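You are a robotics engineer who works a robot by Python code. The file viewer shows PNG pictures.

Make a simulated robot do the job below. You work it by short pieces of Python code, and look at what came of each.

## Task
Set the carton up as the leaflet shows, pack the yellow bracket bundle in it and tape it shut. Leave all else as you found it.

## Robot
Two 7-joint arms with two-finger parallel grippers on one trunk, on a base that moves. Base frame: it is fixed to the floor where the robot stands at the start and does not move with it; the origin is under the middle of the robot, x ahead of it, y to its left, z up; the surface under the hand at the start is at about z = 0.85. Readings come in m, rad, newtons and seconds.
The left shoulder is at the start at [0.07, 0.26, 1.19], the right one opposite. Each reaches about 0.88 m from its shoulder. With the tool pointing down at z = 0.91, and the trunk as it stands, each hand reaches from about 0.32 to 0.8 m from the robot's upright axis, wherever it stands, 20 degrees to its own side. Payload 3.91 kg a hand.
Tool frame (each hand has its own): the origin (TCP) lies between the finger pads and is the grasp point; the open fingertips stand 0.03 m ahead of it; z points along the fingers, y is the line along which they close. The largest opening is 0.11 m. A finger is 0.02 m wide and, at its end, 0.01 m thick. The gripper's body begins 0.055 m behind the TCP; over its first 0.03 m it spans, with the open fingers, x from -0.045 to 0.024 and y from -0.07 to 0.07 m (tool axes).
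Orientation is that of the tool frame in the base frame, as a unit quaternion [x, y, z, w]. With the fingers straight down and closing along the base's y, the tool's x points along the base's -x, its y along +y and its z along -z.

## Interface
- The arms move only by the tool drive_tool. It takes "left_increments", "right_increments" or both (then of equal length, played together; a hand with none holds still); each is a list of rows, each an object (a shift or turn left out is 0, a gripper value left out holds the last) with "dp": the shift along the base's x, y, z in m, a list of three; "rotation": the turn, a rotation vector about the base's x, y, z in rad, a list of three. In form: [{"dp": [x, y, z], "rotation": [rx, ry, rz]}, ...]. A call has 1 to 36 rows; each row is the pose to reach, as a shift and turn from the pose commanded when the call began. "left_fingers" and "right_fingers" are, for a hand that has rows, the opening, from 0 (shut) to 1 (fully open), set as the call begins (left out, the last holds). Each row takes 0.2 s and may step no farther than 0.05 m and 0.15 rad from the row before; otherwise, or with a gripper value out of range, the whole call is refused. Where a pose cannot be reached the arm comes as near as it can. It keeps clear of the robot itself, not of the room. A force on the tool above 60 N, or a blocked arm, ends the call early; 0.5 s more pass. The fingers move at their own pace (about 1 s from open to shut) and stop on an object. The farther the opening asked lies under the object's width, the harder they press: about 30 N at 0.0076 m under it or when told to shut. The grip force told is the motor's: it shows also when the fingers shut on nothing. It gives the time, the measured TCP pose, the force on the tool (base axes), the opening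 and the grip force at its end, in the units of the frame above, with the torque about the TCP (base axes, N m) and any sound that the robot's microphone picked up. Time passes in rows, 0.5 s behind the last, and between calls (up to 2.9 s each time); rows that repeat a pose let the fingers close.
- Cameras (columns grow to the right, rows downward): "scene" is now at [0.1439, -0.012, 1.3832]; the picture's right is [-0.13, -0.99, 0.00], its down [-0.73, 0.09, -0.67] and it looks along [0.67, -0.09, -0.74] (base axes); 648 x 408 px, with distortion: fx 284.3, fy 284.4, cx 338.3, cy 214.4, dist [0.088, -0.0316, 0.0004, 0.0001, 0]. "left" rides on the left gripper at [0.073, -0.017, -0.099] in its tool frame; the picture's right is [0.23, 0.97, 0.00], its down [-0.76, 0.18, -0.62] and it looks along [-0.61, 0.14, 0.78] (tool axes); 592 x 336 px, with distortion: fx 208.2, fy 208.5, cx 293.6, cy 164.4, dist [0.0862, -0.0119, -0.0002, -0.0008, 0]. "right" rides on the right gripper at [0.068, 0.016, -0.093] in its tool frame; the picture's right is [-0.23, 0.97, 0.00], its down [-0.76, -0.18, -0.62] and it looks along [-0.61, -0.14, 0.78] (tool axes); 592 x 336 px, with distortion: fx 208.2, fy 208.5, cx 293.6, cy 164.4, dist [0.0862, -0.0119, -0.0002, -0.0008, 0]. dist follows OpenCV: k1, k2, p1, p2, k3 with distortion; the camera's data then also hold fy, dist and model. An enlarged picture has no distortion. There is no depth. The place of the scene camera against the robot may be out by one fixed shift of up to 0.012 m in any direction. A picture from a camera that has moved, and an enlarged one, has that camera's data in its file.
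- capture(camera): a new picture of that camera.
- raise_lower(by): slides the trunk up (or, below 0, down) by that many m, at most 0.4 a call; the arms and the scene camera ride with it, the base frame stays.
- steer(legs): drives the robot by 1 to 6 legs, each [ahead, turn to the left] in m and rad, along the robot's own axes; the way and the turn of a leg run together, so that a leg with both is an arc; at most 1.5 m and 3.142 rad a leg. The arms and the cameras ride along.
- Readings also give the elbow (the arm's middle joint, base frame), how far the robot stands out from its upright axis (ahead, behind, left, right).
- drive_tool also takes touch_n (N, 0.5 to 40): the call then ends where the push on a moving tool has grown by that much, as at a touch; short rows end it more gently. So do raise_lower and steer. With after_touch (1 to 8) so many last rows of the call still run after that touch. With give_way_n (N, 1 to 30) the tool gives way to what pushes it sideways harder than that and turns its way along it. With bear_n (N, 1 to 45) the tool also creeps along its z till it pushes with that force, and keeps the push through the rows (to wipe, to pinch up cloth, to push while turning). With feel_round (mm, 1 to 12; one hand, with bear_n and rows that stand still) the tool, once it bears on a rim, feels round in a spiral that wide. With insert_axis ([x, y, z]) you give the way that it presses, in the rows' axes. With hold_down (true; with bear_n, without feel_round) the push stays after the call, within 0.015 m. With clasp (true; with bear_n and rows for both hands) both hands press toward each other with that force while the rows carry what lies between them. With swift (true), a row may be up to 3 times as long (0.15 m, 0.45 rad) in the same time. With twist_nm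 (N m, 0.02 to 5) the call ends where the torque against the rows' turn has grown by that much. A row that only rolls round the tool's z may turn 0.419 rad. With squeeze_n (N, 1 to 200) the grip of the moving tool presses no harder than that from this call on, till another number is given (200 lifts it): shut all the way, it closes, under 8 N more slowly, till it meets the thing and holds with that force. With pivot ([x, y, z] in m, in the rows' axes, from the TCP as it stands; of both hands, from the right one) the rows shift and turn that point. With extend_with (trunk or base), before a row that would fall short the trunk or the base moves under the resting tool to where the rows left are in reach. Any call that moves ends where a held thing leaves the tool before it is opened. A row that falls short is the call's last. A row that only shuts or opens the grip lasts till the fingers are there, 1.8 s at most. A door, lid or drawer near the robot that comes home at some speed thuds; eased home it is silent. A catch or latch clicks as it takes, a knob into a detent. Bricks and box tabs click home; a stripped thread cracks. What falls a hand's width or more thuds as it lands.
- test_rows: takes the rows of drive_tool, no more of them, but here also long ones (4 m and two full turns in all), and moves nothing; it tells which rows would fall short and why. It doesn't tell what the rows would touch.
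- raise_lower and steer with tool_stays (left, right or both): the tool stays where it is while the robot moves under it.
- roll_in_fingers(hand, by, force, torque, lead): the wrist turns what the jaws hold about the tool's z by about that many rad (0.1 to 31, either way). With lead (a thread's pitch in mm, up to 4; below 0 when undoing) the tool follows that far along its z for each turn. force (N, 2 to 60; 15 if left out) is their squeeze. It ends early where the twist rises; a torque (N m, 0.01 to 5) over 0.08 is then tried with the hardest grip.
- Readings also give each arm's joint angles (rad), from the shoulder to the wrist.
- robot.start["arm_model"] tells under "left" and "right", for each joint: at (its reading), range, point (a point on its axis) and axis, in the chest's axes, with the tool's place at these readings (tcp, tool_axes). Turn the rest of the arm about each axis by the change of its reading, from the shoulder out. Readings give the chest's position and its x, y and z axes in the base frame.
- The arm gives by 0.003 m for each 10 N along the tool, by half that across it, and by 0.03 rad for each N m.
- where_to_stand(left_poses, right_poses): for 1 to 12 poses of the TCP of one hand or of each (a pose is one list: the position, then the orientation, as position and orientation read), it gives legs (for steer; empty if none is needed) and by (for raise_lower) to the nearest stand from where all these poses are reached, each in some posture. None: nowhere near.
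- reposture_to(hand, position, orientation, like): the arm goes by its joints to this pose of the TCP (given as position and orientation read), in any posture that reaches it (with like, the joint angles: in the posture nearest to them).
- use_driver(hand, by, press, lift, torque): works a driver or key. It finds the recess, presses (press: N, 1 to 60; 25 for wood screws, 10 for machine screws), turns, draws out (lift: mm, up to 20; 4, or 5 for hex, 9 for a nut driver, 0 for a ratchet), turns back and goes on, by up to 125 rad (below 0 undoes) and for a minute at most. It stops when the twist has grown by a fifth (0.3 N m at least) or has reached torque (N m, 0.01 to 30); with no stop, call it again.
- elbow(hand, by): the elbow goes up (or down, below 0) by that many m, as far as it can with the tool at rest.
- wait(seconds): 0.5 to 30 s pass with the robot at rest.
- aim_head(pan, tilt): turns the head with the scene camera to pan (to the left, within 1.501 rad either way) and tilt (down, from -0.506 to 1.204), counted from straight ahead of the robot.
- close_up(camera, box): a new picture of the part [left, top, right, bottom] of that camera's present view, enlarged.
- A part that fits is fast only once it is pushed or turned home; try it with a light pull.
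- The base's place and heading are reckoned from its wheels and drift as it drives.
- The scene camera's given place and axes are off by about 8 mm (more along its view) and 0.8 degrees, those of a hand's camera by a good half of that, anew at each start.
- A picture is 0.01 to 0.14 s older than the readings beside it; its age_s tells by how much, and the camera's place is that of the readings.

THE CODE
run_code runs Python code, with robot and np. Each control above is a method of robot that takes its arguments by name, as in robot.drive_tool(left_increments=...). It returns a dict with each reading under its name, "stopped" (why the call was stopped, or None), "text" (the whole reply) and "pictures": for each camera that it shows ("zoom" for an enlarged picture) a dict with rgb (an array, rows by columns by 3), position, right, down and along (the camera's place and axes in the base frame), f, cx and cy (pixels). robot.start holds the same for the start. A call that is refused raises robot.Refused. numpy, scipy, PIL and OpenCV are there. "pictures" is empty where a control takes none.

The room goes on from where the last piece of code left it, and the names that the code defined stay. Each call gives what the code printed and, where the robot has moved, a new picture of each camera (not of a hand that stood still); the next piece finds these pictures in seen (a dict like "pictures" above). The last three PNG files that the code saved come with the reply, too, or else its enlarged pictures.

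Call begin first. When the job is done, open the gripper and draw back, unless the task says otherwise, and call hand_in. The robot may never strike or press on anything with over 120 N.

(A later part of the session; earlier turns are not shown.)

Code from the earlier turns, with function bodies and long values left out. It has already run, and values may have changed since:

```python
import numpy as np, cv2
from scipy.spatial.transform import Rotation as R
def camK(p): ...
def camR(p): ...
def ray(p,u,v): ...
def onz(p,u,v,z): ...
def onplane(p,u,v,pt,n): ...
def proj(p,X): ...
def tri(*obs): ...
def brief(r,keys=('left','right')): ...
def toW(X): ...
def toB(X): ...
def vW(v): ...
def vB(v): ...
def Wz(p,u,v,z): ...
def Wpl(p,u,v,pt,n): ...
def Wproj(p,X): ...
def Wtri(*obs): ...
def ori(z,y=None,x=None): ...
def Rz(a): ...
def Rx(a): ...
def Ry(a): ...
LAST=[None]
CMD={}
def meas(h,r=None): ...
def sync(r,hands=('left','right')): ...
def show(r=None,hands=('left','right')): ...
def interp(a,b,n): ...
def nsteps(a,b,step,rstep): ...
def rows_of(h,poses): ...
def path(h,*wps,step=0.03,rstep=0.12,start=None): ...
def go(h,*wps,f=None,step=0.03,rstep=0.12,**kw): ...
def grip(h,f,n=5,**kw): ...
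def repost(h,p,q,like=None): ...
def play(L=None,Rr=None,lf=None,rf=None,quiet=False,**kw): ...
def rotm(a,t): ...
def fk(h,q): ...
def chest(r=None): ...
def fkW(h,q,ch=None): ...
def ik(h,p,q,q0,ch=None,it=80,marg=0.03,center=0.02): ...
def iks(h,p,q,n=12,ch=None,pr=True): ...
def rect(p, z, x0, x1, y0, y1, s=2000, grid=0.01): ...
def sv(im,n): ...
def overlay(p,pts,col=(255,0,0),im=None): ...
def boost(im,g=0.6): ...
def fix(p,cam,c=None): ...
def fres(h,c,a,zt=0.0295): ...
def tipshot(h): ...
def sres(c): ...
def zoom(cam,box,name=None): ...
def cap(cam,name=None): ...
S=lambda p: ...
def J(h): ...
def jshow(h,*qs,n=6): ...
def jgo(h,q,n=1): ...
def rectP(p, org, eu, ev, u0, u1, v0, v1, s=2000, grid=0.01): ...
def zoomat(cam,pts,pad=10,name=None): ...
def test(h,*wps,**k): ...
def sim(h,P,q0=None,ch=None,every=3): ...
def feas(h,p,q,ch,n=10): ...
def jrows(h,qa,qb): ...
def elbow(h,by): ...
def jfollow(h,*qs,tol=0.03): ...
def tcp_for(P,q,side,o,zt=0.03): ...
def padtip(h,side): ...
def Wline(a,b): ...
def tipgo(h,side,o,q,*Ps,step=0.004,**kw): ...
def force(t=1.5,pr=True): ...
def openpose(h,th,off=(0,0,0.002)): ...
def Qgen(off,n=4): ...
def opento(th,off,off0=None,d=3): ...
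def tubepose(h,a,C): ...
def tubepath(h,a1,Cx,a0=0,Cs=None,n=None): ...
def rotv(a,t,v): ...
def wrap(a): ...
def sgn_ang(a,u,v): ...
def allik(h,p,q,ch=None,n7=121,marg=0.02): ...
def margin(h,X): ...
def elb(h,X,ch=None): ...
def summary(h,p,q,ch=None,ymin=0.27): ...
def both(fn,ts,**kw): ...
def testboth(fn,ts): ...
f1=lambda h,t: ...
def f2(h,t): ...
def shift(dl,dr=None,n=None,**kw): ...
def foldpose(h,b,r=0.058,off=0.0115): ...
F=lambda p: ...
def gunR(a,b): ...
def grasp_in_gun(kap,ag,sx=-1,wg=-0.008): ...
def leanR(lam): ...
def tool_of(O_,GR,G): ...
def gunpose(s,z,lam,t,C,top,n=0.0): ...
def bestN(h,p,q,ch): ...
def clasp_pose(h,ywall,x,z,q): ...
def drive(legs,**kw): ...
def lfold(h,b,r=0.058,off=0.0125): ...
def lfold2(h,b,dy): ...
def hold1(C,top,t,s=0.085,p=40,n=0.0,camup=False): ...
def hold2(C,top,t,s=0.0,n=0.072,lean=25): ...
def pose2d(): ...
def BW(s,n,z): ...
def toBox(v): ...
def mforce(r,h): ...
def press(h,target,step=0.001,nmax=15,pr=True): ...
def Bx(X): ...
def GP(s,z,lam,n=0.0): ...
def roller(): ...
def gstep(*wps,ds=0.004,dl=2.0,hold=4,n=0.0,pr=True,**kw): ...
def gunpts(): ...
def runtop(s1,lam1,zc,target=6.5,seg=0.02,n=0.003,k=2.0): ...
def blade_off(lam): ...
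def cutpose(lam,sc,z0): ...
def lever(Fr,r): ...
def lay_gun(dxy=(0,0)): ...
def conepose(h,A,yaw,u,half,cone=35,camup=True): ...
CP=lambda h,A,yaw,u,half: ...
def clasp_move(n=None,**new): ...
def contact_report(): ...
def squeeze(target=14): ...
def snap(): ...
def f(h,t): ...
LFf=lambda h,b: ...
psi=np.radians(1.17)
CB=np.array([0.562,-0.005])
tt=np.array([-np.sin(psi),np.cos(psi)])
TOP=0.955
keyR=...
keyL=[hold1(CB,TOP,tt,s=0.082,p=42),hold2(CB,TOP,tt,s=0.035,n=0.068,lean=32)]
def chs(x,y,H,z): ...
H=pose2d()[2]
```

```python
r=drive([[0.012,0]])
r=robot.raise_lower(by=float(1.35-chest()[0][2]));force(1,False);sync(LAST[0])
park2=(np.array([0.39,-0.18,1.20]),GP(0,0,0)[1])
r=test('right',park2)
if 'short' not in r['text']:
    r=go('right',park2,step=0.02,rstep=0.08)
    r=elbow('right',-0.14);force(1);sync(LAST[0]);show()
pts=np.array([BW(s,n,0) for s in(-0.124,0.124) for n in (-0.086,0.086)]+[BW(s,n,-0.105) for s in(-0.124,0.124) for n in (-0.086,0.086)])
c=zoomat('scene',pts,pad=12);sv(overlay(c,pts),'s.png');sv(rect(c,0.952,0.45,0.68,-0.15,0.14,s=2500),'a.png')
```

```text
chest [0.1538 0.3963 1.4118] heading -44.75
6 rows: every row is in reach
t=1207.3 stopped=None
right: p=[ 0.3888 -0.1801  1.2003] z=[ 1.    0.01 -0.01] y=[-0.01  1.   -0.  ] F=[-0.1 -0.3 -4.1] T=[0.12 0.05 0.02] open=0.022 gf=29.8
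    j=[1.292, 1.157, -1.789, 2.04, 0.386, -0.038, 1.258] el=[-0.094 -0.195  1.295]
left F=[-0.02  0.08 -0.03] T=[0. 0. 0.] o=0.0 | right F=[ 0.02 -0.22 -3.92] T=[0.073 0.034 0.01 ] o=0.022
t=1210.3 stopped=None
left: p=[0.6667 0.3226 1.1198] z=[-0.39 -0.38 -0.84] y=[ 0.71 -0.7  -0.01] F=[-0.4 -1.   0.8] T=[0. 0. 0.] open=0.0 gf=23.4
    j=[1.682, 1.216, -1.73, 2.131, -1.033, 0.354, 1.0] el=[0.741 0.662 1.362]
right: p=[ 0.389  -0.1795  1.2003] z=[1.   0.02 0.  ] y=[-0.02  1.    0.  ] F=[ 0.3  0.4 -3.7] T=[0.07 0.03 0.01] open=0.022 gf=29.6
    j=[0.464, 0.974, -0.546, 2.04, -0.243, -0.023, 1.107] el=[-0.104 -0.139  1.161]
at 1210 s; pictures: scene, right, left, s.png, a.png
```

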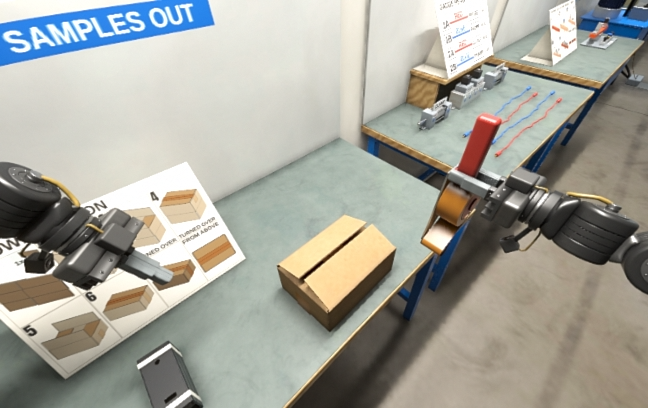

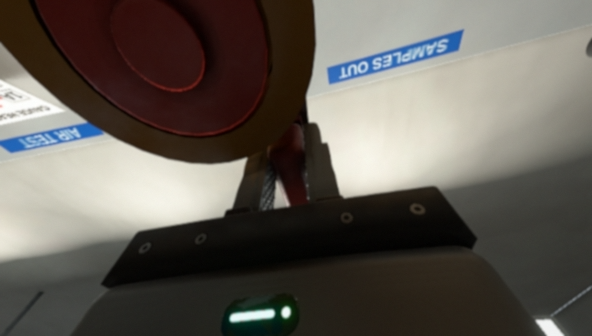

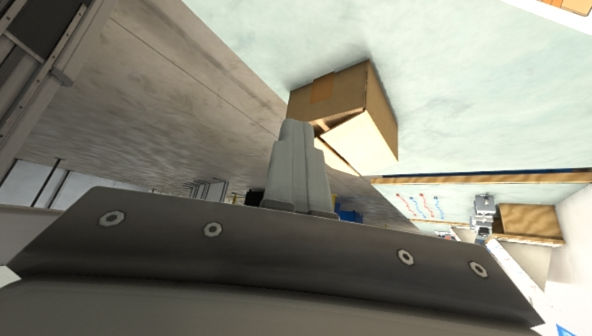

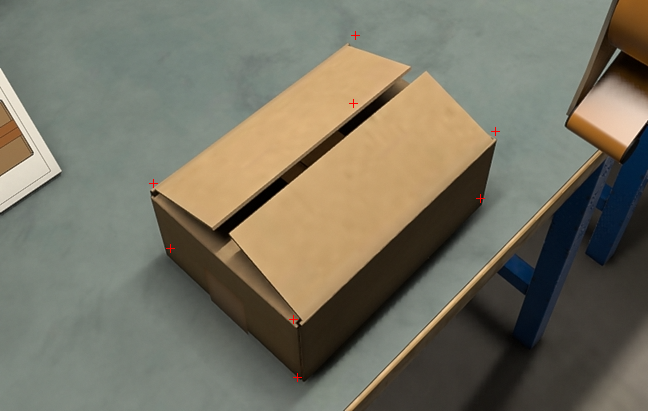

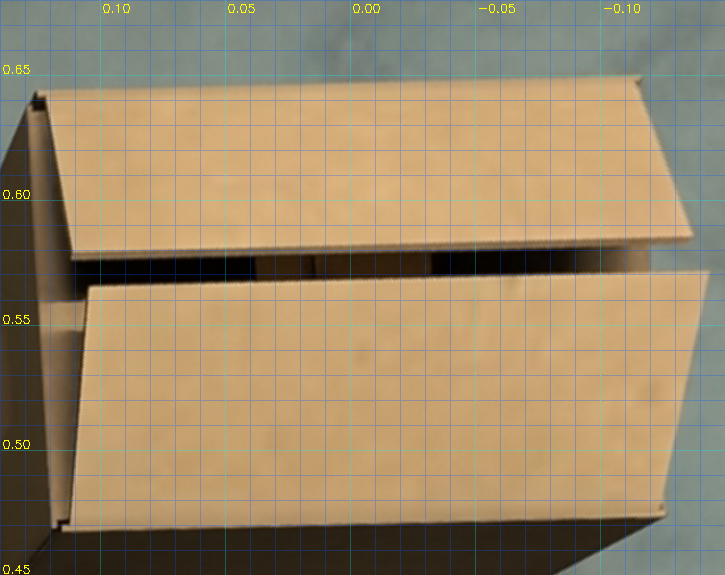

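```python
psi=np.radians(1.4);CB=np.array([0.560,-0.001]);tt=np.array([-np.sin(psi),np.cos(psi)]);TOP=0.955
hp=hold1(CB,TOP,tt,s=0.082,p=42)
r=test('left',(hp[0]+[0,0.06,0.09],hp[1]),(hp[0]+[0,0,0.045],hp[1]),hp)
print(summary('left',*hp))
if 'short' not in r['text']:
    r=go('left',(hp[0]+[0,0.06,0.09],hp[1]),(hp[0]+[0,0,0.045],hp[1]),f=0.42,step=0.02,rstep=0.08)
    force(1)
    l=cap('left');sv(boost(rect(l,0.952,0.45,0.68,-0.15,0.16,s=2500)),'a.png')
```

```text
5 rows: every row is in reach
 N: ez[-0.36,-0.02] best m=0.49 ez=-0.30 j=[ 0.5  0.4 -0.7  2.  -0.9 -0.9  1.2]
t=1214.3 stopped=None
left: p=[0.5575 0.0965 1.0283] z=[ 0.02 -0.74 -0.67] y=[ 1.    0.02 -0.  ] F=[ 0.5 -0.4  0.1] T=[-0.02 -0.01  0.01] open=0.0463 gf=0.1
    j=[1.26, 0.634, -1.719, 2.142, -0.518, -0.796, 1.765] el=[0.742 0.456 1.243]
left F=[-0.12 -0.28 -0.13] T=[ 0.029  0.009 -0.01 ] o=0.0463 | right F=[ 0.11 -0.29 -4.14] T=[ 0.06   0.009 -0.01 ] o=0.022
at 1215 s; pictures: scene, left, a.png
```

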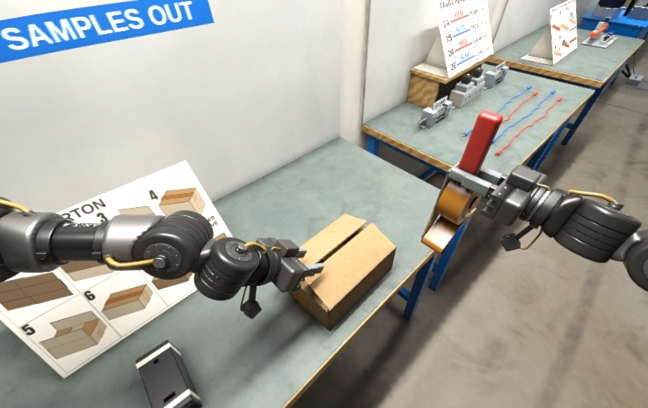

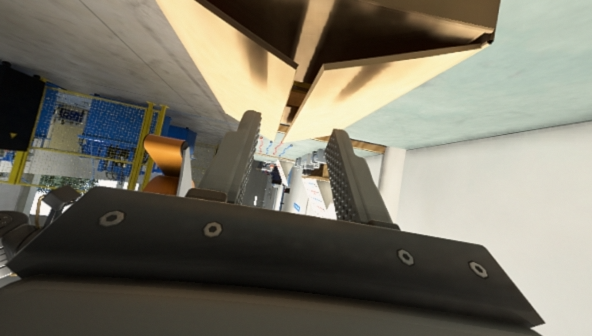

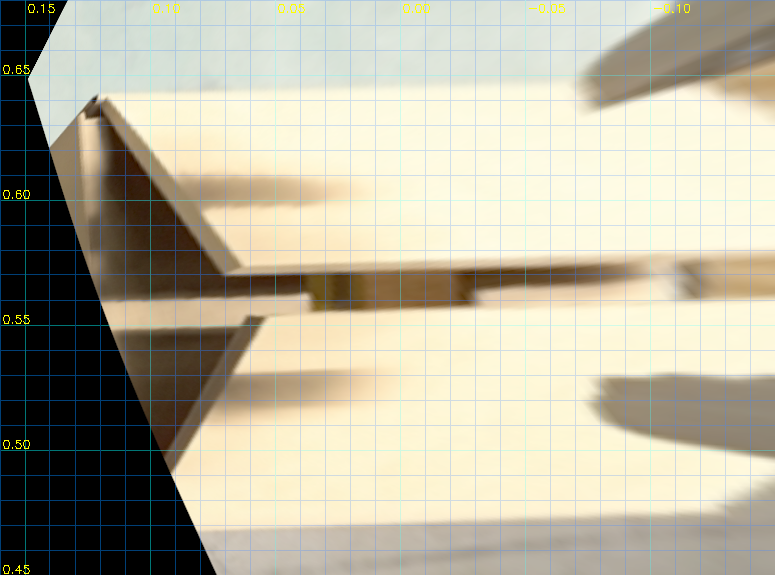

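```python
c=cap('scene');print('leaflet top right',Wpl(c,187,162,np.array([0,0.144,0]),np.array([0,1.,0])))
r=go('left',hp[0]+[0,0,0.004],step=0.004)
press('left',16)
l=cap('left')
pts=np.array([BW(s,n,0) for s in(-0.124,0.124) for n in (-0.086,0.086)]+[BW(s,n,-0.105) for s in(-0.124,0.124) for n in (-0.086,0.086)])
c=zoomat('scene',pts,pad=12);sv(overlay(c,pts),'s.png')
sv(np.hstack([rect(c,0.955,0.45,0.68,-0.15,0.14,s=2500),rect(l,0.955,0.45,0.68,-0.15,0.16,s=2500)]),'a.png')
```

```text
leaflet top right [0.9619 0.144  1.0943]
t=1218.0 stopped=None
left: p=[0.5589 0.0972 0.9884] z=[ 0.02 -0.75 -0.67] y=[1.   0.03 0.  ] F=[0.  0.2 5. ] T=[-0.07  0.04  0.  ] open=0.0468 gf=0.5
    j=[1.14, 0.642, -1.723, 2.068, -0.354, -0.787, 1.56] el=[0.735 0.47  1.208]
  z 0.9884 F(s,n,z) [-0.1  0.1  3.8]
  z 0.9872 F(s,n,z) [ 0.1 -0.   4. ]
  z 0.9869 F(s,n,z) [-0.1  0.3  4.6]
  z 0.9871 F(s,n,z) [0. 0. 5.]
  z 0.9856 F(s,n,z) [ 0.1 -0.2  5.4]
  z 0.984 F(s,n,z) [ 0.4 -0.   5.4]
  z 0.9829 F(s,n,z) [-0.1  0.1  5.8]
  z 0.9821 F(s,n,z) [ 0.2 -0.4  6.3]
  z 0.9827 F(s,n,z) [0.1 0.4 6.8]
  z 0.9823 F(s,n,z) [-0.1 -0.   9.4]
  z 0.9822 F(s,n,z) [ 0.1 -0.2 11.4]
  z 0.9808 F(s,n,z) [ 0.  -0.1 13.1]
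  z 0.9807 F(s,n,z) [-0.1  0.3 14.6]
  z 0.9807 F(s,n,z) [-0.1  0.4 16.5]
at 1235 s; pictures: scene, right, left, s.png, a.png
```

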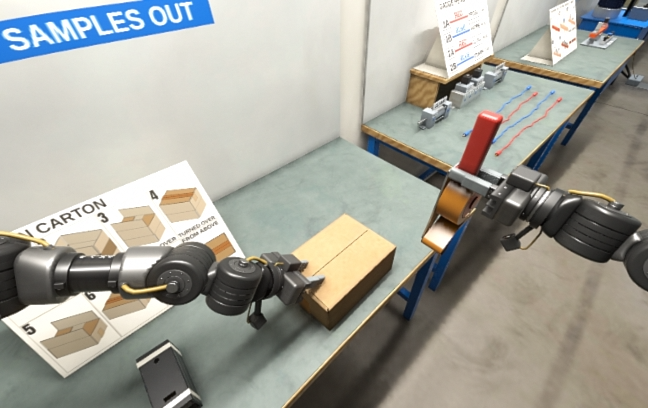

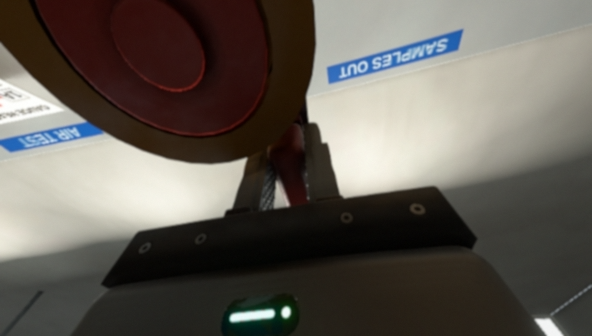

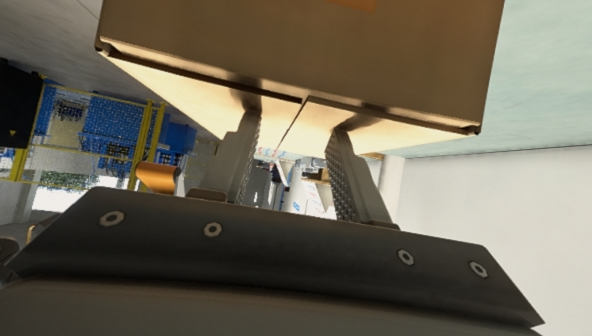

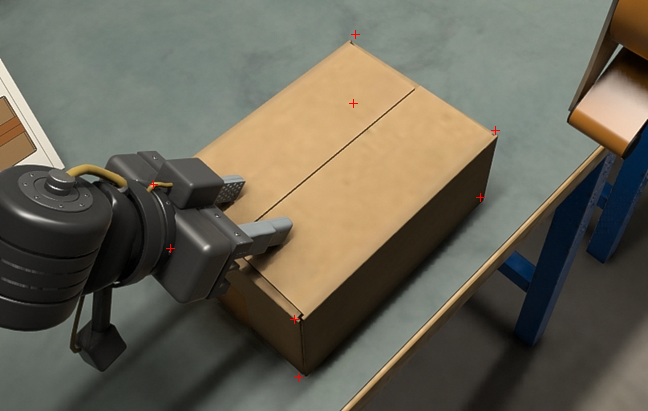

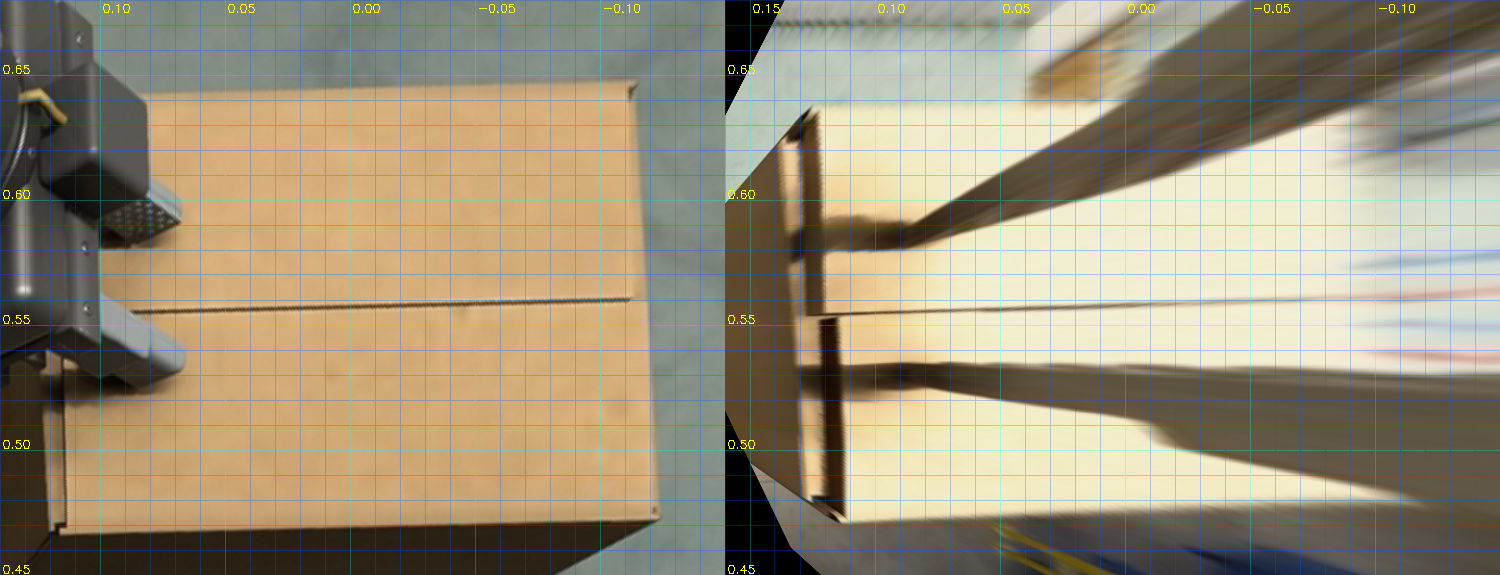

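```python
psi=np.radians(1.55);CB=np.array([0.558,0.0]);tt=np.array([-np.sin(psi),np.cos(psi)]);TOP=0.954
r=test('right',GP(-0.20,0.07,-8),GP(-0.17,0.03,-8),GP(-0.144,-0.048,-8),GP(-0.12,0.01,2),GP(0.025,0.01,20),GP(0.105,0.01,52),GP(0.125,-0.065,56),GP(0.13,-0.044,30))
r=go('right',GP(-0.20,0.07,-8,n=-0.05),GP(-0.18,0.03,-8),step=0.015,rstep=0.06)
CUR=[-0.18,0.03,-8];force(1);print(roller())
gp=gunpts()
ring=lambda w,R_=0.012:np.array([gp(R_*np.cos(a),R_*np.sin(a),w) for a in np.linspace(0,2*np.pi,12,endpoint=False)])
pts=np.vstack([ring(-0.025),ring(0.025)])
c=zoomat('scene',pts,pad=18);sv(overlay(c,pts),'s.png')
l=zoomat('left',pts,pad=18);sv(overlay(l,pts),'a.png')
```

```text
13 rows: right hand would fall short: row 10, 11, 12, 13 (row 10: the arm would meet the other arm; short by 0.071 m and 0.227 rad; the last pose is in reach with the trunk moved by 0.05 m; with extend_with the robot looks for a place from which the rows are in reach)
t=1239.0 stopped=None
right: p=[ 0.5561 -0.2373  1.1597] z=[ 1.    0.02 -0.01] y=[-0.02  0.99  0.13] F=[ 0.4  0.4 -4.1] T=[ 0.04  0.03 -0.01] open=0.022 gf=29.8
    j=[0.808, 0.55, -0.696, 1.407, -0.38, 0.098, 1.018] el=[ 0.074 -0.144  1.133]
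left F=[ 0.07  0.2  16.66] T=[-0.269  0.019 -0.02 ] o=0.0464 | right F=[-0.2  -0.18 -3.87] T=[0.045 0.056 0.03 ] o=0.022
(array([-0.1836, -0.0008,  0.0302]), np.float64(-7.63664439128064))
at 1240 s; pictures: scene, right, s.png, a.png
```

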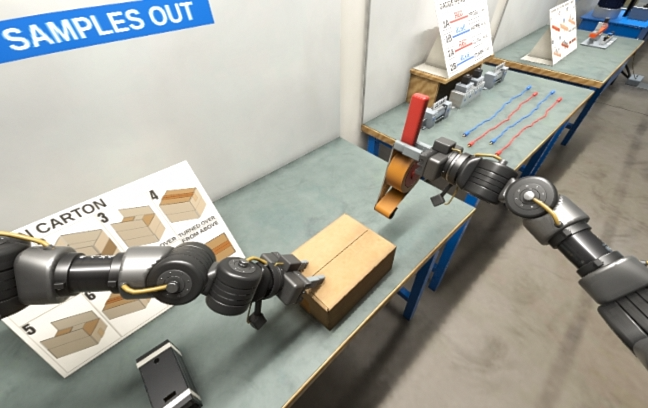

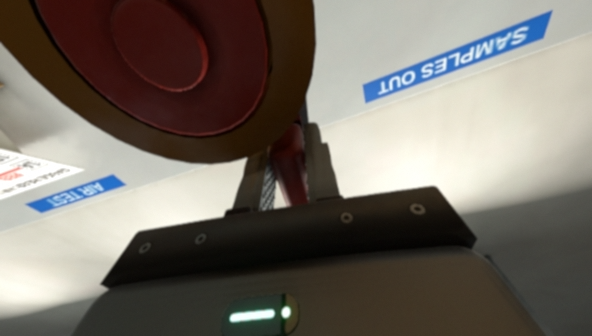

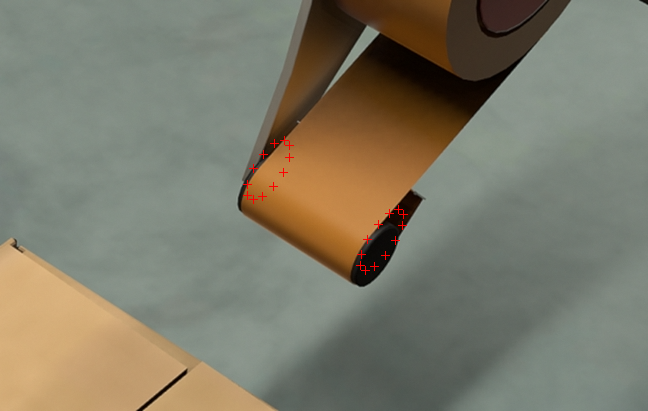

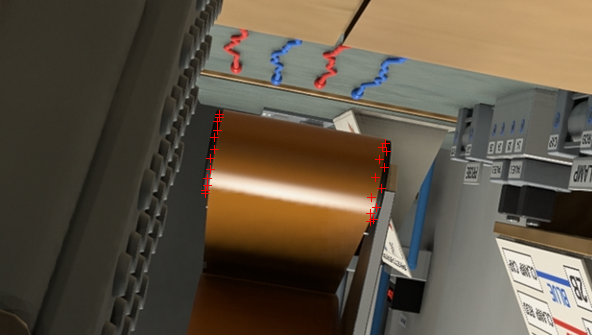

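```python
Fr,r=gstep((-0.17,-0.047,-8),n=0.002)
Fr,r=gstep((-0.15,-0.047,-8),n=0.002)
for s in np.arange(-0.147,-0.128,0.0015):
    Fr,r=gstep((s,-0.047,-8),n=0.002)
    if Fr[0]<-3.5 or r['bad']: break
pts=np.array([BW(s,n,z) for s in(-0.16,-0.10) for n in (-0.05,0.05) for z in (0.03,-0.07)])
zoomat('scene',pts,pad=10,name='s.png')
```

```text
cmd [-0.17  -0.047 -8.   ] roller [-0.1734  0.0018 -0.0463] lam -7.6 F [ 0.2  0.  -0.2] Tn 0.06 o 0.022 | holder [-0.3 -0.1 16.8] 
cmd [-0.15  -0.047 -8.   ] roller [-0.1519  0.0014 -0.0466] lam -7.6 F [-0.   0.3 -0.2] Tn 0.06 o 0.022 | holder [-0.1 -0.2 16.6] 
cmd [-0.147 -0.047 -8.   ] roller [-0.1483  0.002  -0.0474] lam -7.6 F [-0.2 -0.2  0. ] Tn 0.04 o 0.022 | holder [-0.4 -0.  16.4] 
cmd [-0.1455 -0.047  -8.    ] roller [-0.1477  0.0021 -0.0474] lam -7.6 F [-0.2  0.   0.1] Tn 0.07 o 0.022 | holder [ 0.   0.  16.4] 
cmd [-0.144 -0.047 -8.   ] roller [-0.1461  0.0012 -0.0464] lam -7.7 F [0.3 0.1 0.2] Tn 0.02 o 0.022 | holder [-0.1 -0.4 16.7] 
cmd [-0.1425 -0.047  -8.    ] roller [-0.1455  0.0012 -0.0476] lam -7.6 F [-0.  -0.  -0.4] Tn 0.07 o 0.022 | holder [ 0.1  0.  16.2] 
cmd [-0.141 -0.047 -8.   ] roller [-0.1454  0.0013 -0.0479] lam -7.6 F [ 0.   0.  -0.1] Tn 0.05 o 0.022 | holder [ 0.1  0.1 16.5] 
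cmd [-0.1395 -0.047  -8.    ] roller [-0.1425  0.0013 -0.0479] lam -7.6 F [-1.8  0.2  0.6] Tn -0.36 o 0.022 | holder [ 0.5  0.1 16.4] 
cmd [-0.138 -0.047 -8.   ] roller [-0.1431  0.0012 -0.0477] lam -7.2 F [-2.7 -0.  -0.4] Tn -0.48 o 0.022 | holder [ 0.  -0.4 16.6] 
cmd [-0.1365 -0.047  -8.    ] roller [-0.1429  0.0004 -0.0473] lam -6.9 F [-3.6  0.3 -0. ] Tn -0.57 o 0.022 | holder [ 0.3 -0.1 16.9]
at 1256 s; pictures: scene, right, s.png
```

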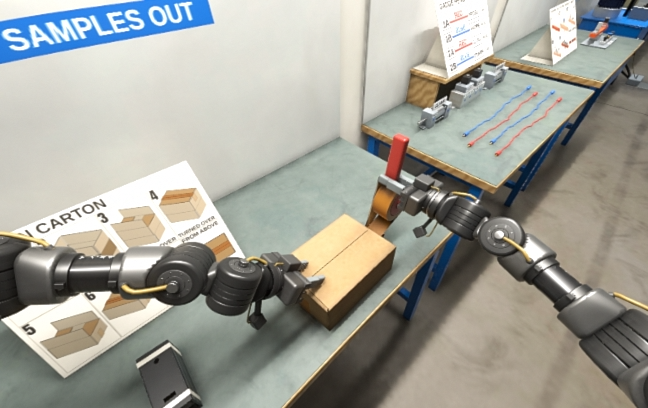

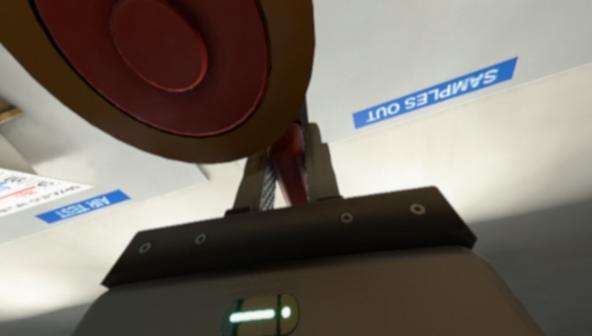

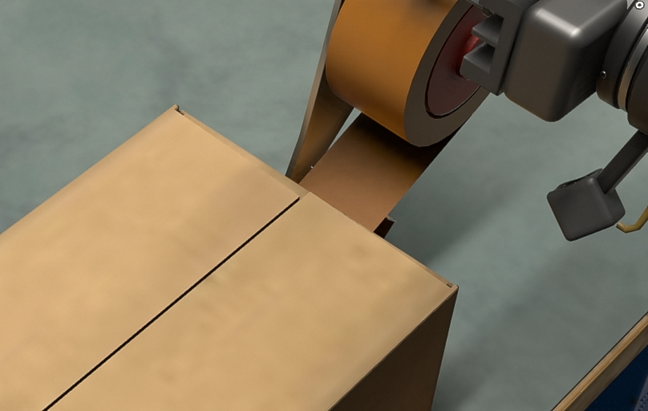

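```python
Fr,r=gstep((-0.135,-0.047,-8),n=0.003)
for z in (-0.040,-0.030,-0.020,-0.011,-0.004):
    s=CUR[0]+float(np.clip((4.3+Fr[0])*0.0007,-0.001,0.001))
    Fr,r=gstep((s,z,-8),n=0.003,ds=0.002)
    if r['bad']: break
zoomat('scene',pts,pad=10,name='s.png')
```

```text
cmd [-0.135 -0.047 -8.   ] roller [-0.142   0.0021 -0.0477] lam -6.9 F [-4.3  0.1  0.4] Tn -0.68 o 0.022 | holder [-0.2  0.  17. ] ['heard: rip']
cmd [-0.135 -0.04  -8.   ] roller [-0.1427  0.0024 -0.042 ] lam -6.8 F [-4.2  0.3 -0.4] Tn -0.69 o 0.022 | holder [ 0.3 -0.2 16.9] 
cmd [-0.135 -0.03  -8.   ] roller [-0.1418  0.0019 -0.0304] lam -7.0 F [-4.1 -0.3 -0.5] Tn -0.68 o 0.022 | holder [-0.2  0.2 17. ] ['heard: rip']
cmd [-0.1348 -0.02   -8.    ] roller [-0.1432  0.003  -0.0205] lam -6.8 F [-4.3 -0.1 -0.7] Tn -0.71 o 0.022 | holder [-0.   0.1 17. ] 
cmd [-0.1348 -0.011  -8.    ] roller [-0.1423  0.0023 -0.0109] lam -7.0 F [-3.9  0.1 -0.5] Tn -0.67 o 0.022 | holder [ 0.6 -0.2 17. ] ['heard: rip']
cmd [-0.1345 -0.004  -8.    ] roller [-0.1415  0.002  -0.0052] lam -6.9 F [-3.9 -0.  -0.3] Tn -0.68 o 0.022 | holder [-0.  -0.2 16.8]
at 1266 s; pictures: scene, right, s.png
```

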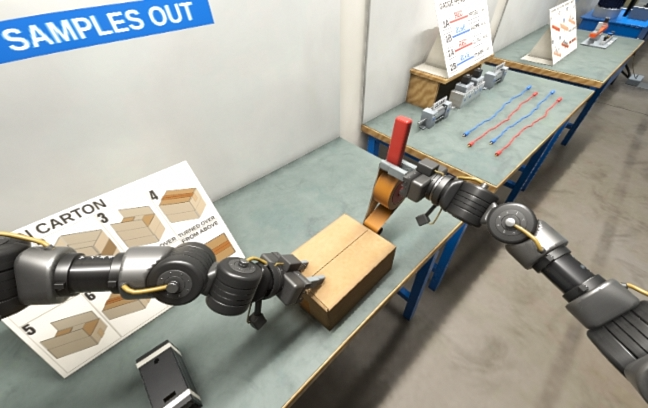

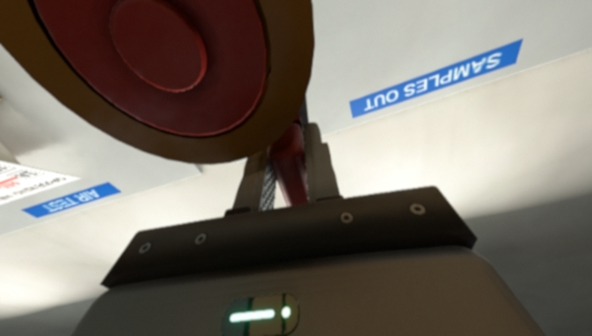

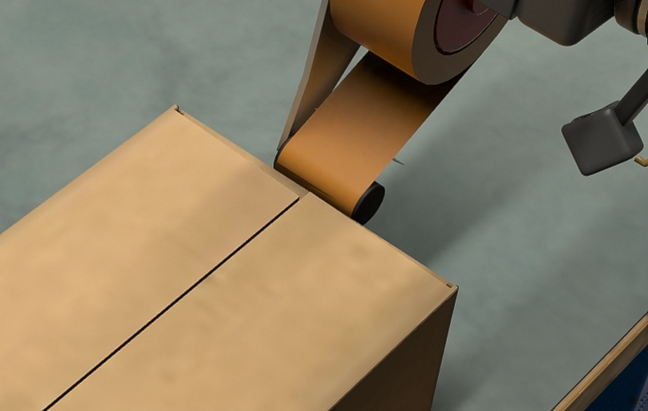

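```python
for w in [(-0.1335,0.002,-7),(-0.1305,0.007,-5),(-0.126,0.010,-2),(-0.119,0.0092,2)]:
    Fr,r=gstep(w,n=0.003,ds=0.002)
    if r['bad']: break
zc=CUR[1]
for k in range(4):
    if Fr[2]>5.5: break
    zc-=0.0007;Fr,r=gstep((CUR[0],zc,2),n=0.003)
zc=runtop(-0.06,9,zc,target=7,seg=0.015)
pts=np.array([BW(s,n,0) for s in(-0.14,0.124) for n in (-0.086,0.086)]+[BW(0,0,0.1)])
zoomat('scene',pts,pad=10,name='s.png')
```

```text
cmd [-0.1335  0.002  -7.    ] roller [-0.1366  0.004   0.0035] lam -6.4 F [-3.4  0.1  2.8] Tn -0.35 o 0.022 | holder [-0.4  0.5 16.6] ['heard: rip']
cmd [-0.1305  0.007  -5.    ] roller [-0.1345  0.0035  0.0072] lam -4.7 F [-2.3  0.1  2. ] Tn -0.29 o 0.022 | holder [-0.4 -0.2 16.5] 
cmd [-0.126  0.01  -2.   ] roller [-0.1268  0.0022  0.012 ] lam -2.2 F [-0.7 -0.   3.8] Tn 0.17 o 0.022 | holder [-0.5  0.4 16.2] 
cmd [-0.119   0.0092  2.    ] roller [-0.12    0.0042  0.0115] lam 1.6 F [-1.  -0.5  8.2] Tn 0.20 o 0.022 | holder [-0.7  0.3 15.5] 
cmd [-0.1042  0.0092  3.75  ] roller [-0.1053  0.0024  0.0124] lam 3.5 F [-0.5  0.3  6.9] Tn 0.11 o 0.022 | holder [-0.2 -0.5 15.8] 
cmd [-0.0895  0.0092  5.5   ] roller [-0.0916  0.0035  0.0131] lam 5.5 F [-1.1 -0.1  8.1] Tn 0.04 o 0.022 | holder [-0.3  0.  15.6] ['heard: rip']
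cmd [-0.0748  0.0095  7.25  ] roller [-0.0753  0.0023  0.012 ] lam 6.8 F [-0.8 -0.   6.9] Tn 0.05 o 0.022 | holder [ 0.2  0.1 15.5] ['heard: rip']
cmd [-0.06    0.0095  9.    ] roller [-0.0607  0.0027  0.0131] lam 8.8 F [-0.2  0.1  7.2] Tn 0.12 o 0.022 | holder [-0.2 -0.  15.6] ['heard: rip']
at 1280 s; pictures: scene, right, s.png
```

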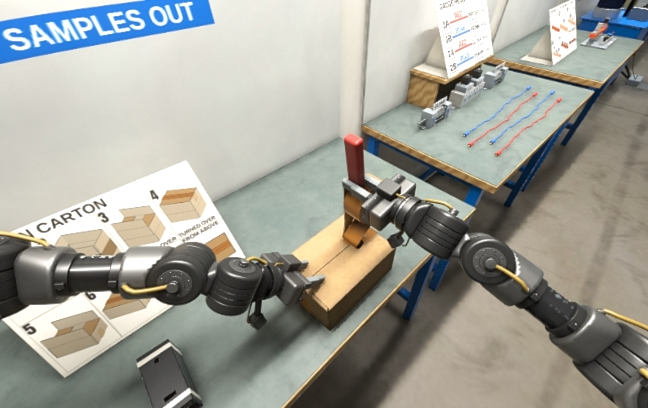

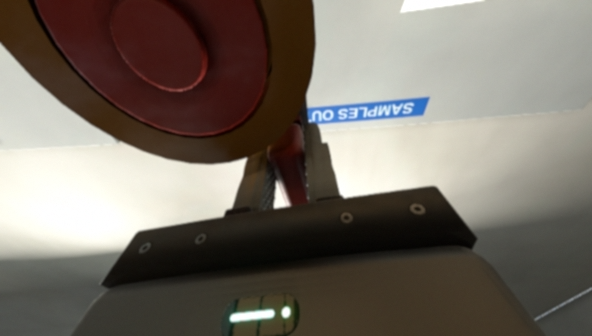

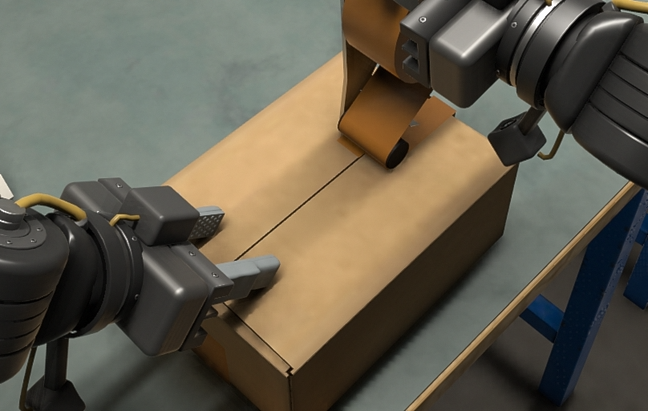

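```python
zc=runtop(0.025,20,zc,target=7,seg=0.018)
zoomat('scene',pts,pad=10,name='s.png')
h2=hold2(CB,TOP,tt,s=0.035,n=0.068,lean=32)
print(summary('left',*h2));print(J('left'),J('right'))
hl=CMD['left']
r=test('left',(hl[0]+[0.0,0.02,0.03],hl[1]),(h2[0]+[0.03,0.09,0.05],R.from_rotvec(0.5*(h2[1]*hl[1].inv()).as_rotvec())*hl[1]),(h2[0]+[0.01,0.02,0.03],h2[1]),h2)
```

```text
cmd [-0.043   0.0096 11.2   ] roller [-0.0446  0.003   0.0123] lam 11.2 F [-1.1 -0.1  8.6] Tn -0.05 o 0.022 | holder [-0.2  0.3 15.7] 
cmd [-0.026   0.0102 13.4   ] roller [-0.0285  0.0023  0.0132] lam 13.7 F [-0.6  0.4  7.3] Tn -0.08 o 0.022 | holder [ 0.2  0.1 15.8] ['heard: rip']
cmd [-0.009   0.0103 15.6   ] roller [-0.0094  0.003   0.0116] lam 15.7 F [-0.7 -0.5  7.8] Tn -0.15 o 0.022 | holder [-0.1  0.1 15.4] ['heard: rip']
cmd [ 0.008   0.0106 17.8   ] roller [0.0062 0.0016 0.0138] lam 18.0 F [-1.3 -0.2  7.7] Tn -0.23 o 0.022 | holder [ 0.   0.4 15.4] ['heard: rip']
cmd [ 0.025   0.0109 20.    ] roller [0.0237 0.0017 0.0127] lam 20.1 F [-0.8  0.   7.7] Tn -0.23 o 0.022 | holder [ 0.   0.1 15.7] ['heard: rip']
 N: ez[-0.08,-0.01] best m=0.39 ez=-0.05 j=[ 1.5 -0.  -2.2  0.7 -1.1  1.   0. ]
[ 1.103  0.644 -1.721  2.047 -0.295 -0.78   1.496] [ 0.499  0.325 -0.967  2.063  0.065 -0.579  0.204]
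8 rows: every row is in reach
at 1291 s; pictures: scene, right, s.png
```

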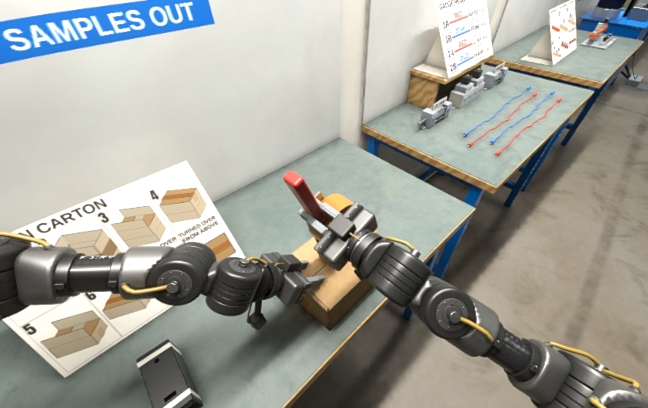

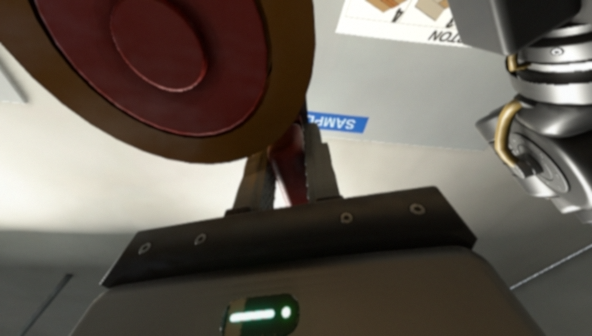

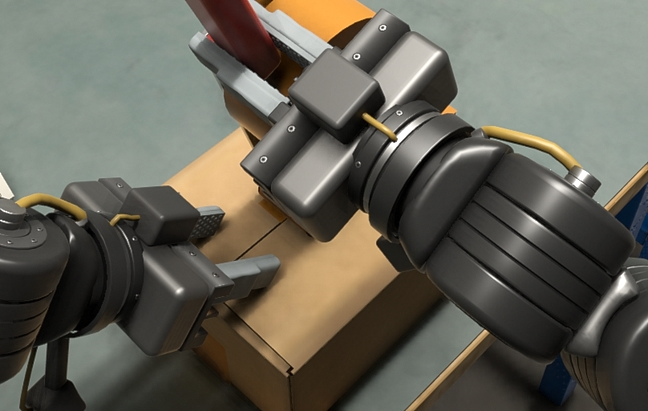

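```python
hl=meas('left');t3=np.array([tt[0],tt[1],0]);w3=np.cross(t3,[0,0,1.])
wps=[(hl[0]+[0,0,0.012],hl[1]),(BW(0.13,0.0,0.05),hl[1]),(BW(0.135,0.09,0.06),hl[1]),(BW(0.075,0.115,0.065),h2[1]),(h2[0]+0.012*w3+[0,0,0.02],h2[1])]
r=test('left',*wps,h2)
if 'short' not in r['text']:
    r=go('left',wps[0],step=0.003,quiet=True);force(1)
    r=go('left',*wps[1:3],step=0.015,touch_n=6,quiet=True)
    if not r['bad']: r=go('left',*wps[3:],step=0.012,rstep=0.07,f=0.75)
    force(1)
    zoomat('scene',pts,pad=30,name='s.png')
```

```text
11 rows: every row is in reach
left F=[-0.01 -0.22 -0.19] T=[-0.016  0.016  0.   ] o=0.0464 | right F=[-0.66  0.08  5.02] T=[-0.05   0.089 -0.05 ] o=0.022
t=1305.9 stopped=None
left: p=[0.6448 0.0378 1.0051] z=[-0.53 -0.01 -0.85] y=[ 0.02 -1.    0.  ] F=[-0.3 -0.5  0.3] T=[ 0.01  0.   -0.02] open=0.0821 gf=0.0
    j=[1.576, 0.044, -2.3, 0.815, -0.845, 1.028, 0.255] el=[0.649 0.26  1.328]
left F=[-0.07  0.13 -0.27] T=[0.   0.   0.01] o=0.0821 | right F=[-0.3   0.08  5.77] T=[-0.11   0.017  0.   ] o=0.022
at 1307 s; pictures: scene, left, s.png
```

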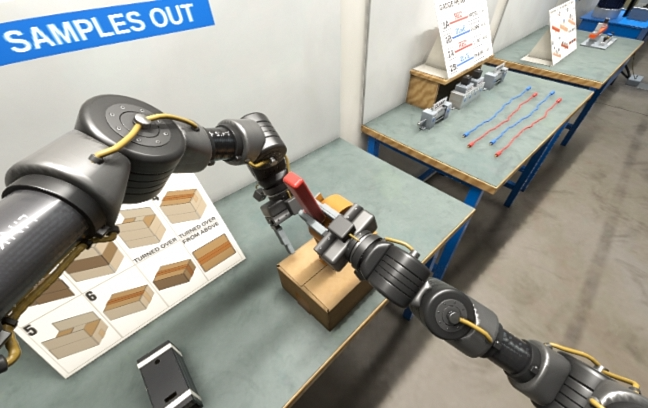

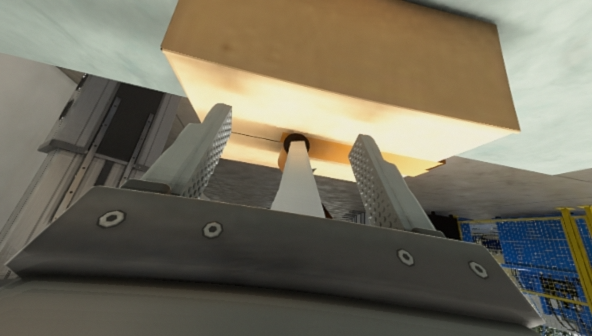

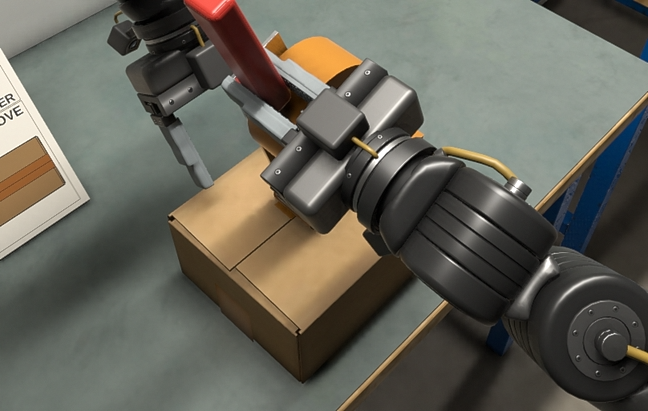

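```python
r=go('left',(h2[0]+[0,0,0.003],h2[1]),step=0.003,quiet=True)
press('left',11)
r=test('right',GP(0.06,0.011,33,n=0.003),GP(0.105,0.012,52,n=0.003),GP(0.126,-0.002,56,n=0.003),GP(0.126,-0.065,56,n=0.003),GP(0.135,-0.044,30,n=0.003))
```

```text
z 0.9882 F(s,n,z) [ 0.1 -0.   0.2]
  z 0.9875 F(s,n,z) [ 0.2  0.1 -0.2]
  z 0.9859 F(s,n,z) [ 0.  -0.3  0.2]
  z 0.9856 F(s,n,z) [-0.7  0.4  1.2]
  z 0.9854 F(s,n,z) [ 0.5 -0.3  4.6]
  z 0.9844 F(s,n,z) [-0.5  0.8  6.7]
  z 0.9844 F(s,n,z) [-0.9  0.6  8.7]
  z 0.9843 F(s,n,z) [-0.3  0.7 11.3]
7 rows: every row is in reach
at 1318 s; pictures: scene, left
```

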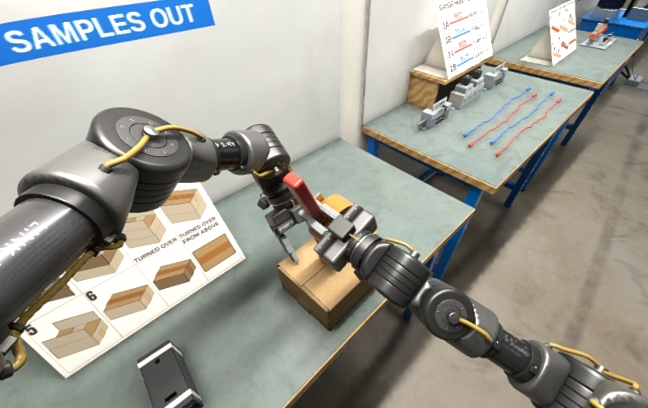

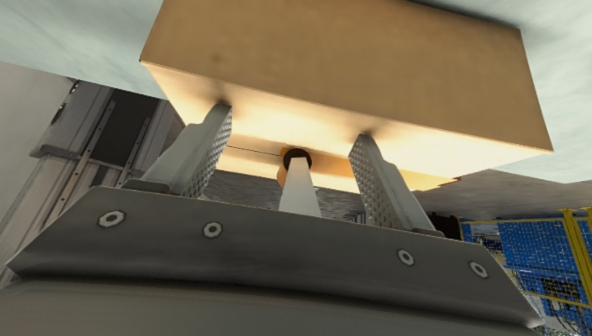

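```python
zc=runtop(0.105,52,zc+0.0003,target=6.5,seg=0.0135)
l=cap('left')
t3=np.array([tt[0],tt[1],0]);up3=np.array([0,0,1.])
sv(boost(rectP(l,BW(0,0.027,0),t3,up3,0.02,0.2,-0.08,0.08,s=3000)),'a.png')
zoomat('scene',pts,pad=30,name='s.png')
```

```text
cmd [ 0.0383  0.0115 25.3333] roller [0.0357 0.0027 0.0137] lam 25.7 F [-0.6 -0.1  6.8] Tn -0.27 o 0.022 | holder [-0.3  0.4 11. ] 
cmd [ 0.0517  0.0116 30.6667] roller [0.0485 0.0036 0.0142] lam 31.2 F [-0.4  0.2  7. ] Tn -0.36 o 0.022 | holder [-0.4  0.5 10.9] ['heard: rip']
cmd [ 0.065  0.012 36.   ] roller [0.0624 0.0025 0.0139] lam 36.3 F [-0.6  0.2  6.7] Tn -0.42 o 0.022 | holder [-0.1  0.8 11.4] ['heard: rip']
cmd [ 0.0783  0.0121 41.3333] roller [0.0756 0.0032 0.0132] lam 41.8 F [-0.7 -0.1  5.4] Tn -0.44 o 0.022 | holder [-0.   0.2 11.4] 
cmd [ 0.0917  0.0113 46.6667] roller [0.089  0.0024 0.0154] lam 47.5 F [-0.3  0.   6.6] Tn -0.52 o 0.022 | holder [-0.1  0.2 10.4] ['heard: rip']
cmd [ 0.105   0.0114 52.    ] roller [0.1021 0.0018 0.0141] lam 53.0 F [-0.3 -0.1  6. ] Tn -0.54 o 0.022 | holder [ 0.2  0.  10.8] ['heard: rip']
at 1329 s; pictures: scene, right, a.png, s.png
```

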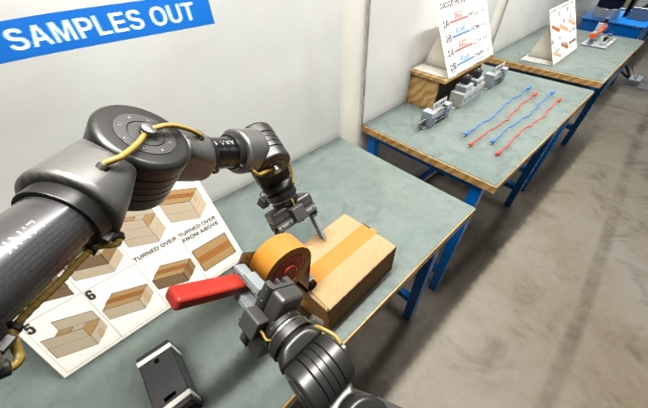

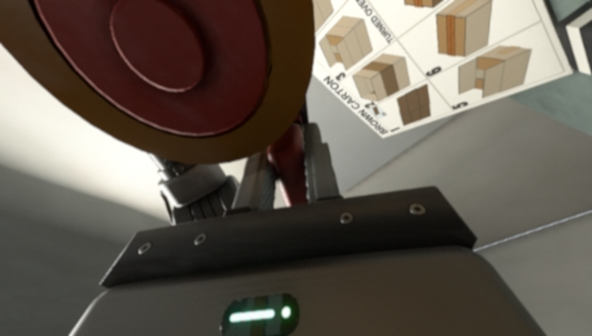

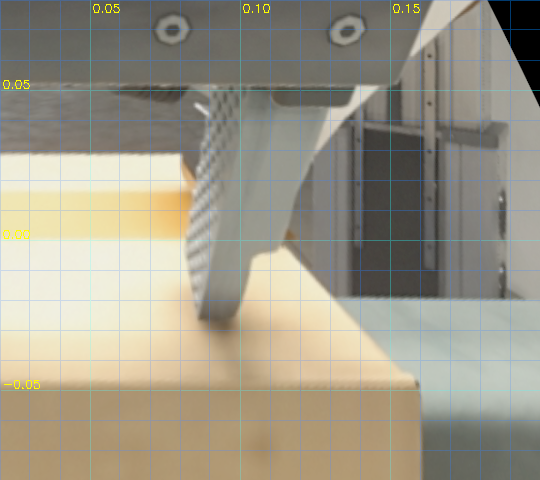

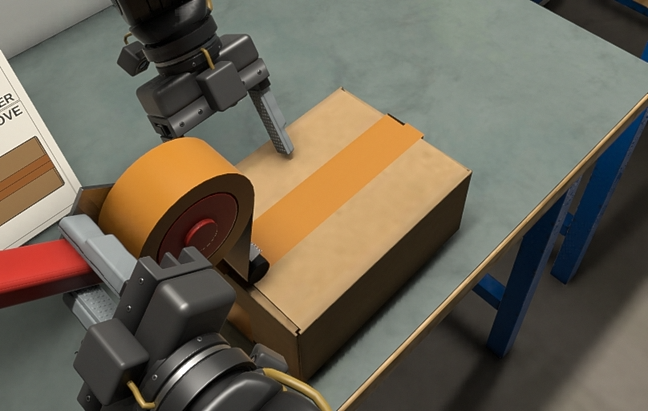

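```python
Fr,r=gstep((0.116,0.0112,55),n=0.003,ds=0.002)
rad=0.012
for ang in (20,40,60,80,90):
    a=np.radians(ang)
    Fr,r=gstep((0.1175+rad*np.sin(a),-0.001+rad*np.cos(a),56),n=0.003,ds=0.002)
    if r['bad']: break
    fn=Fr[0]*np.sin(a)+Fr[2]*np.cos(a)
    rad+=float(np.clip((fn-4.5)*0.0005,-0.002,0.002))
print(rad)
zoomat('scene',pts,pad=30,name='s.png')
```

```text
cmd [ 0.116   0.0112 55.    ] roller [0.1129 0.0032 0.0148] lam 55.8 F [-0.2  0.1  6.2] Tn -0.64 o 0.022 | holder [-0.   0.3 10.5] 
cmd [ 0.1216  0.0103 56.    ] roller [0.123  0.0029 0.0102] lam 55.7 F [ 3.4 -0.2  5.9] Tn 0.15 o 0.022 | holder [-1.7  0.  10.1] 
cmd [ 0.1259  0.009  56.    ] roller [0.1257 0.0032 0.0082] lam 55.9 F [-0.1 -0.1 -0. ] Tn 0.24 o 0.022 | holder [ 1.1 -0.2 11.3] 
cmd [ 0.1271  0.0045 56.    ] roller [0.1263 0.0027 0.0056] lam 56.1 F [ 2.9 -0.2  3.7] Tn 0.11 o 0.022 | holder [-0.6  0.3 10.7] 
cmd [ 0.1284  0.0009 56.    ] roller [ 0.1293  0.0027 -0.0001] lam 55.4 F [3.3 0.1 1. ] Tn 0.54 o 0.022 | holder [-0.6 -0.2 10.8] ['heard: rip']
cmd [ 0.128 -0.001 56.   ] roller [ 0.13    0.0024 -0.0021] lam 55.3 F [ 3.5 -0.5 -0.1] Tn 0.68 o 0.022 | holder [-0.6 -0.1 10.8] 
0.010019526788513575
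at 1338 s; pictures: scene, right, s.png
```

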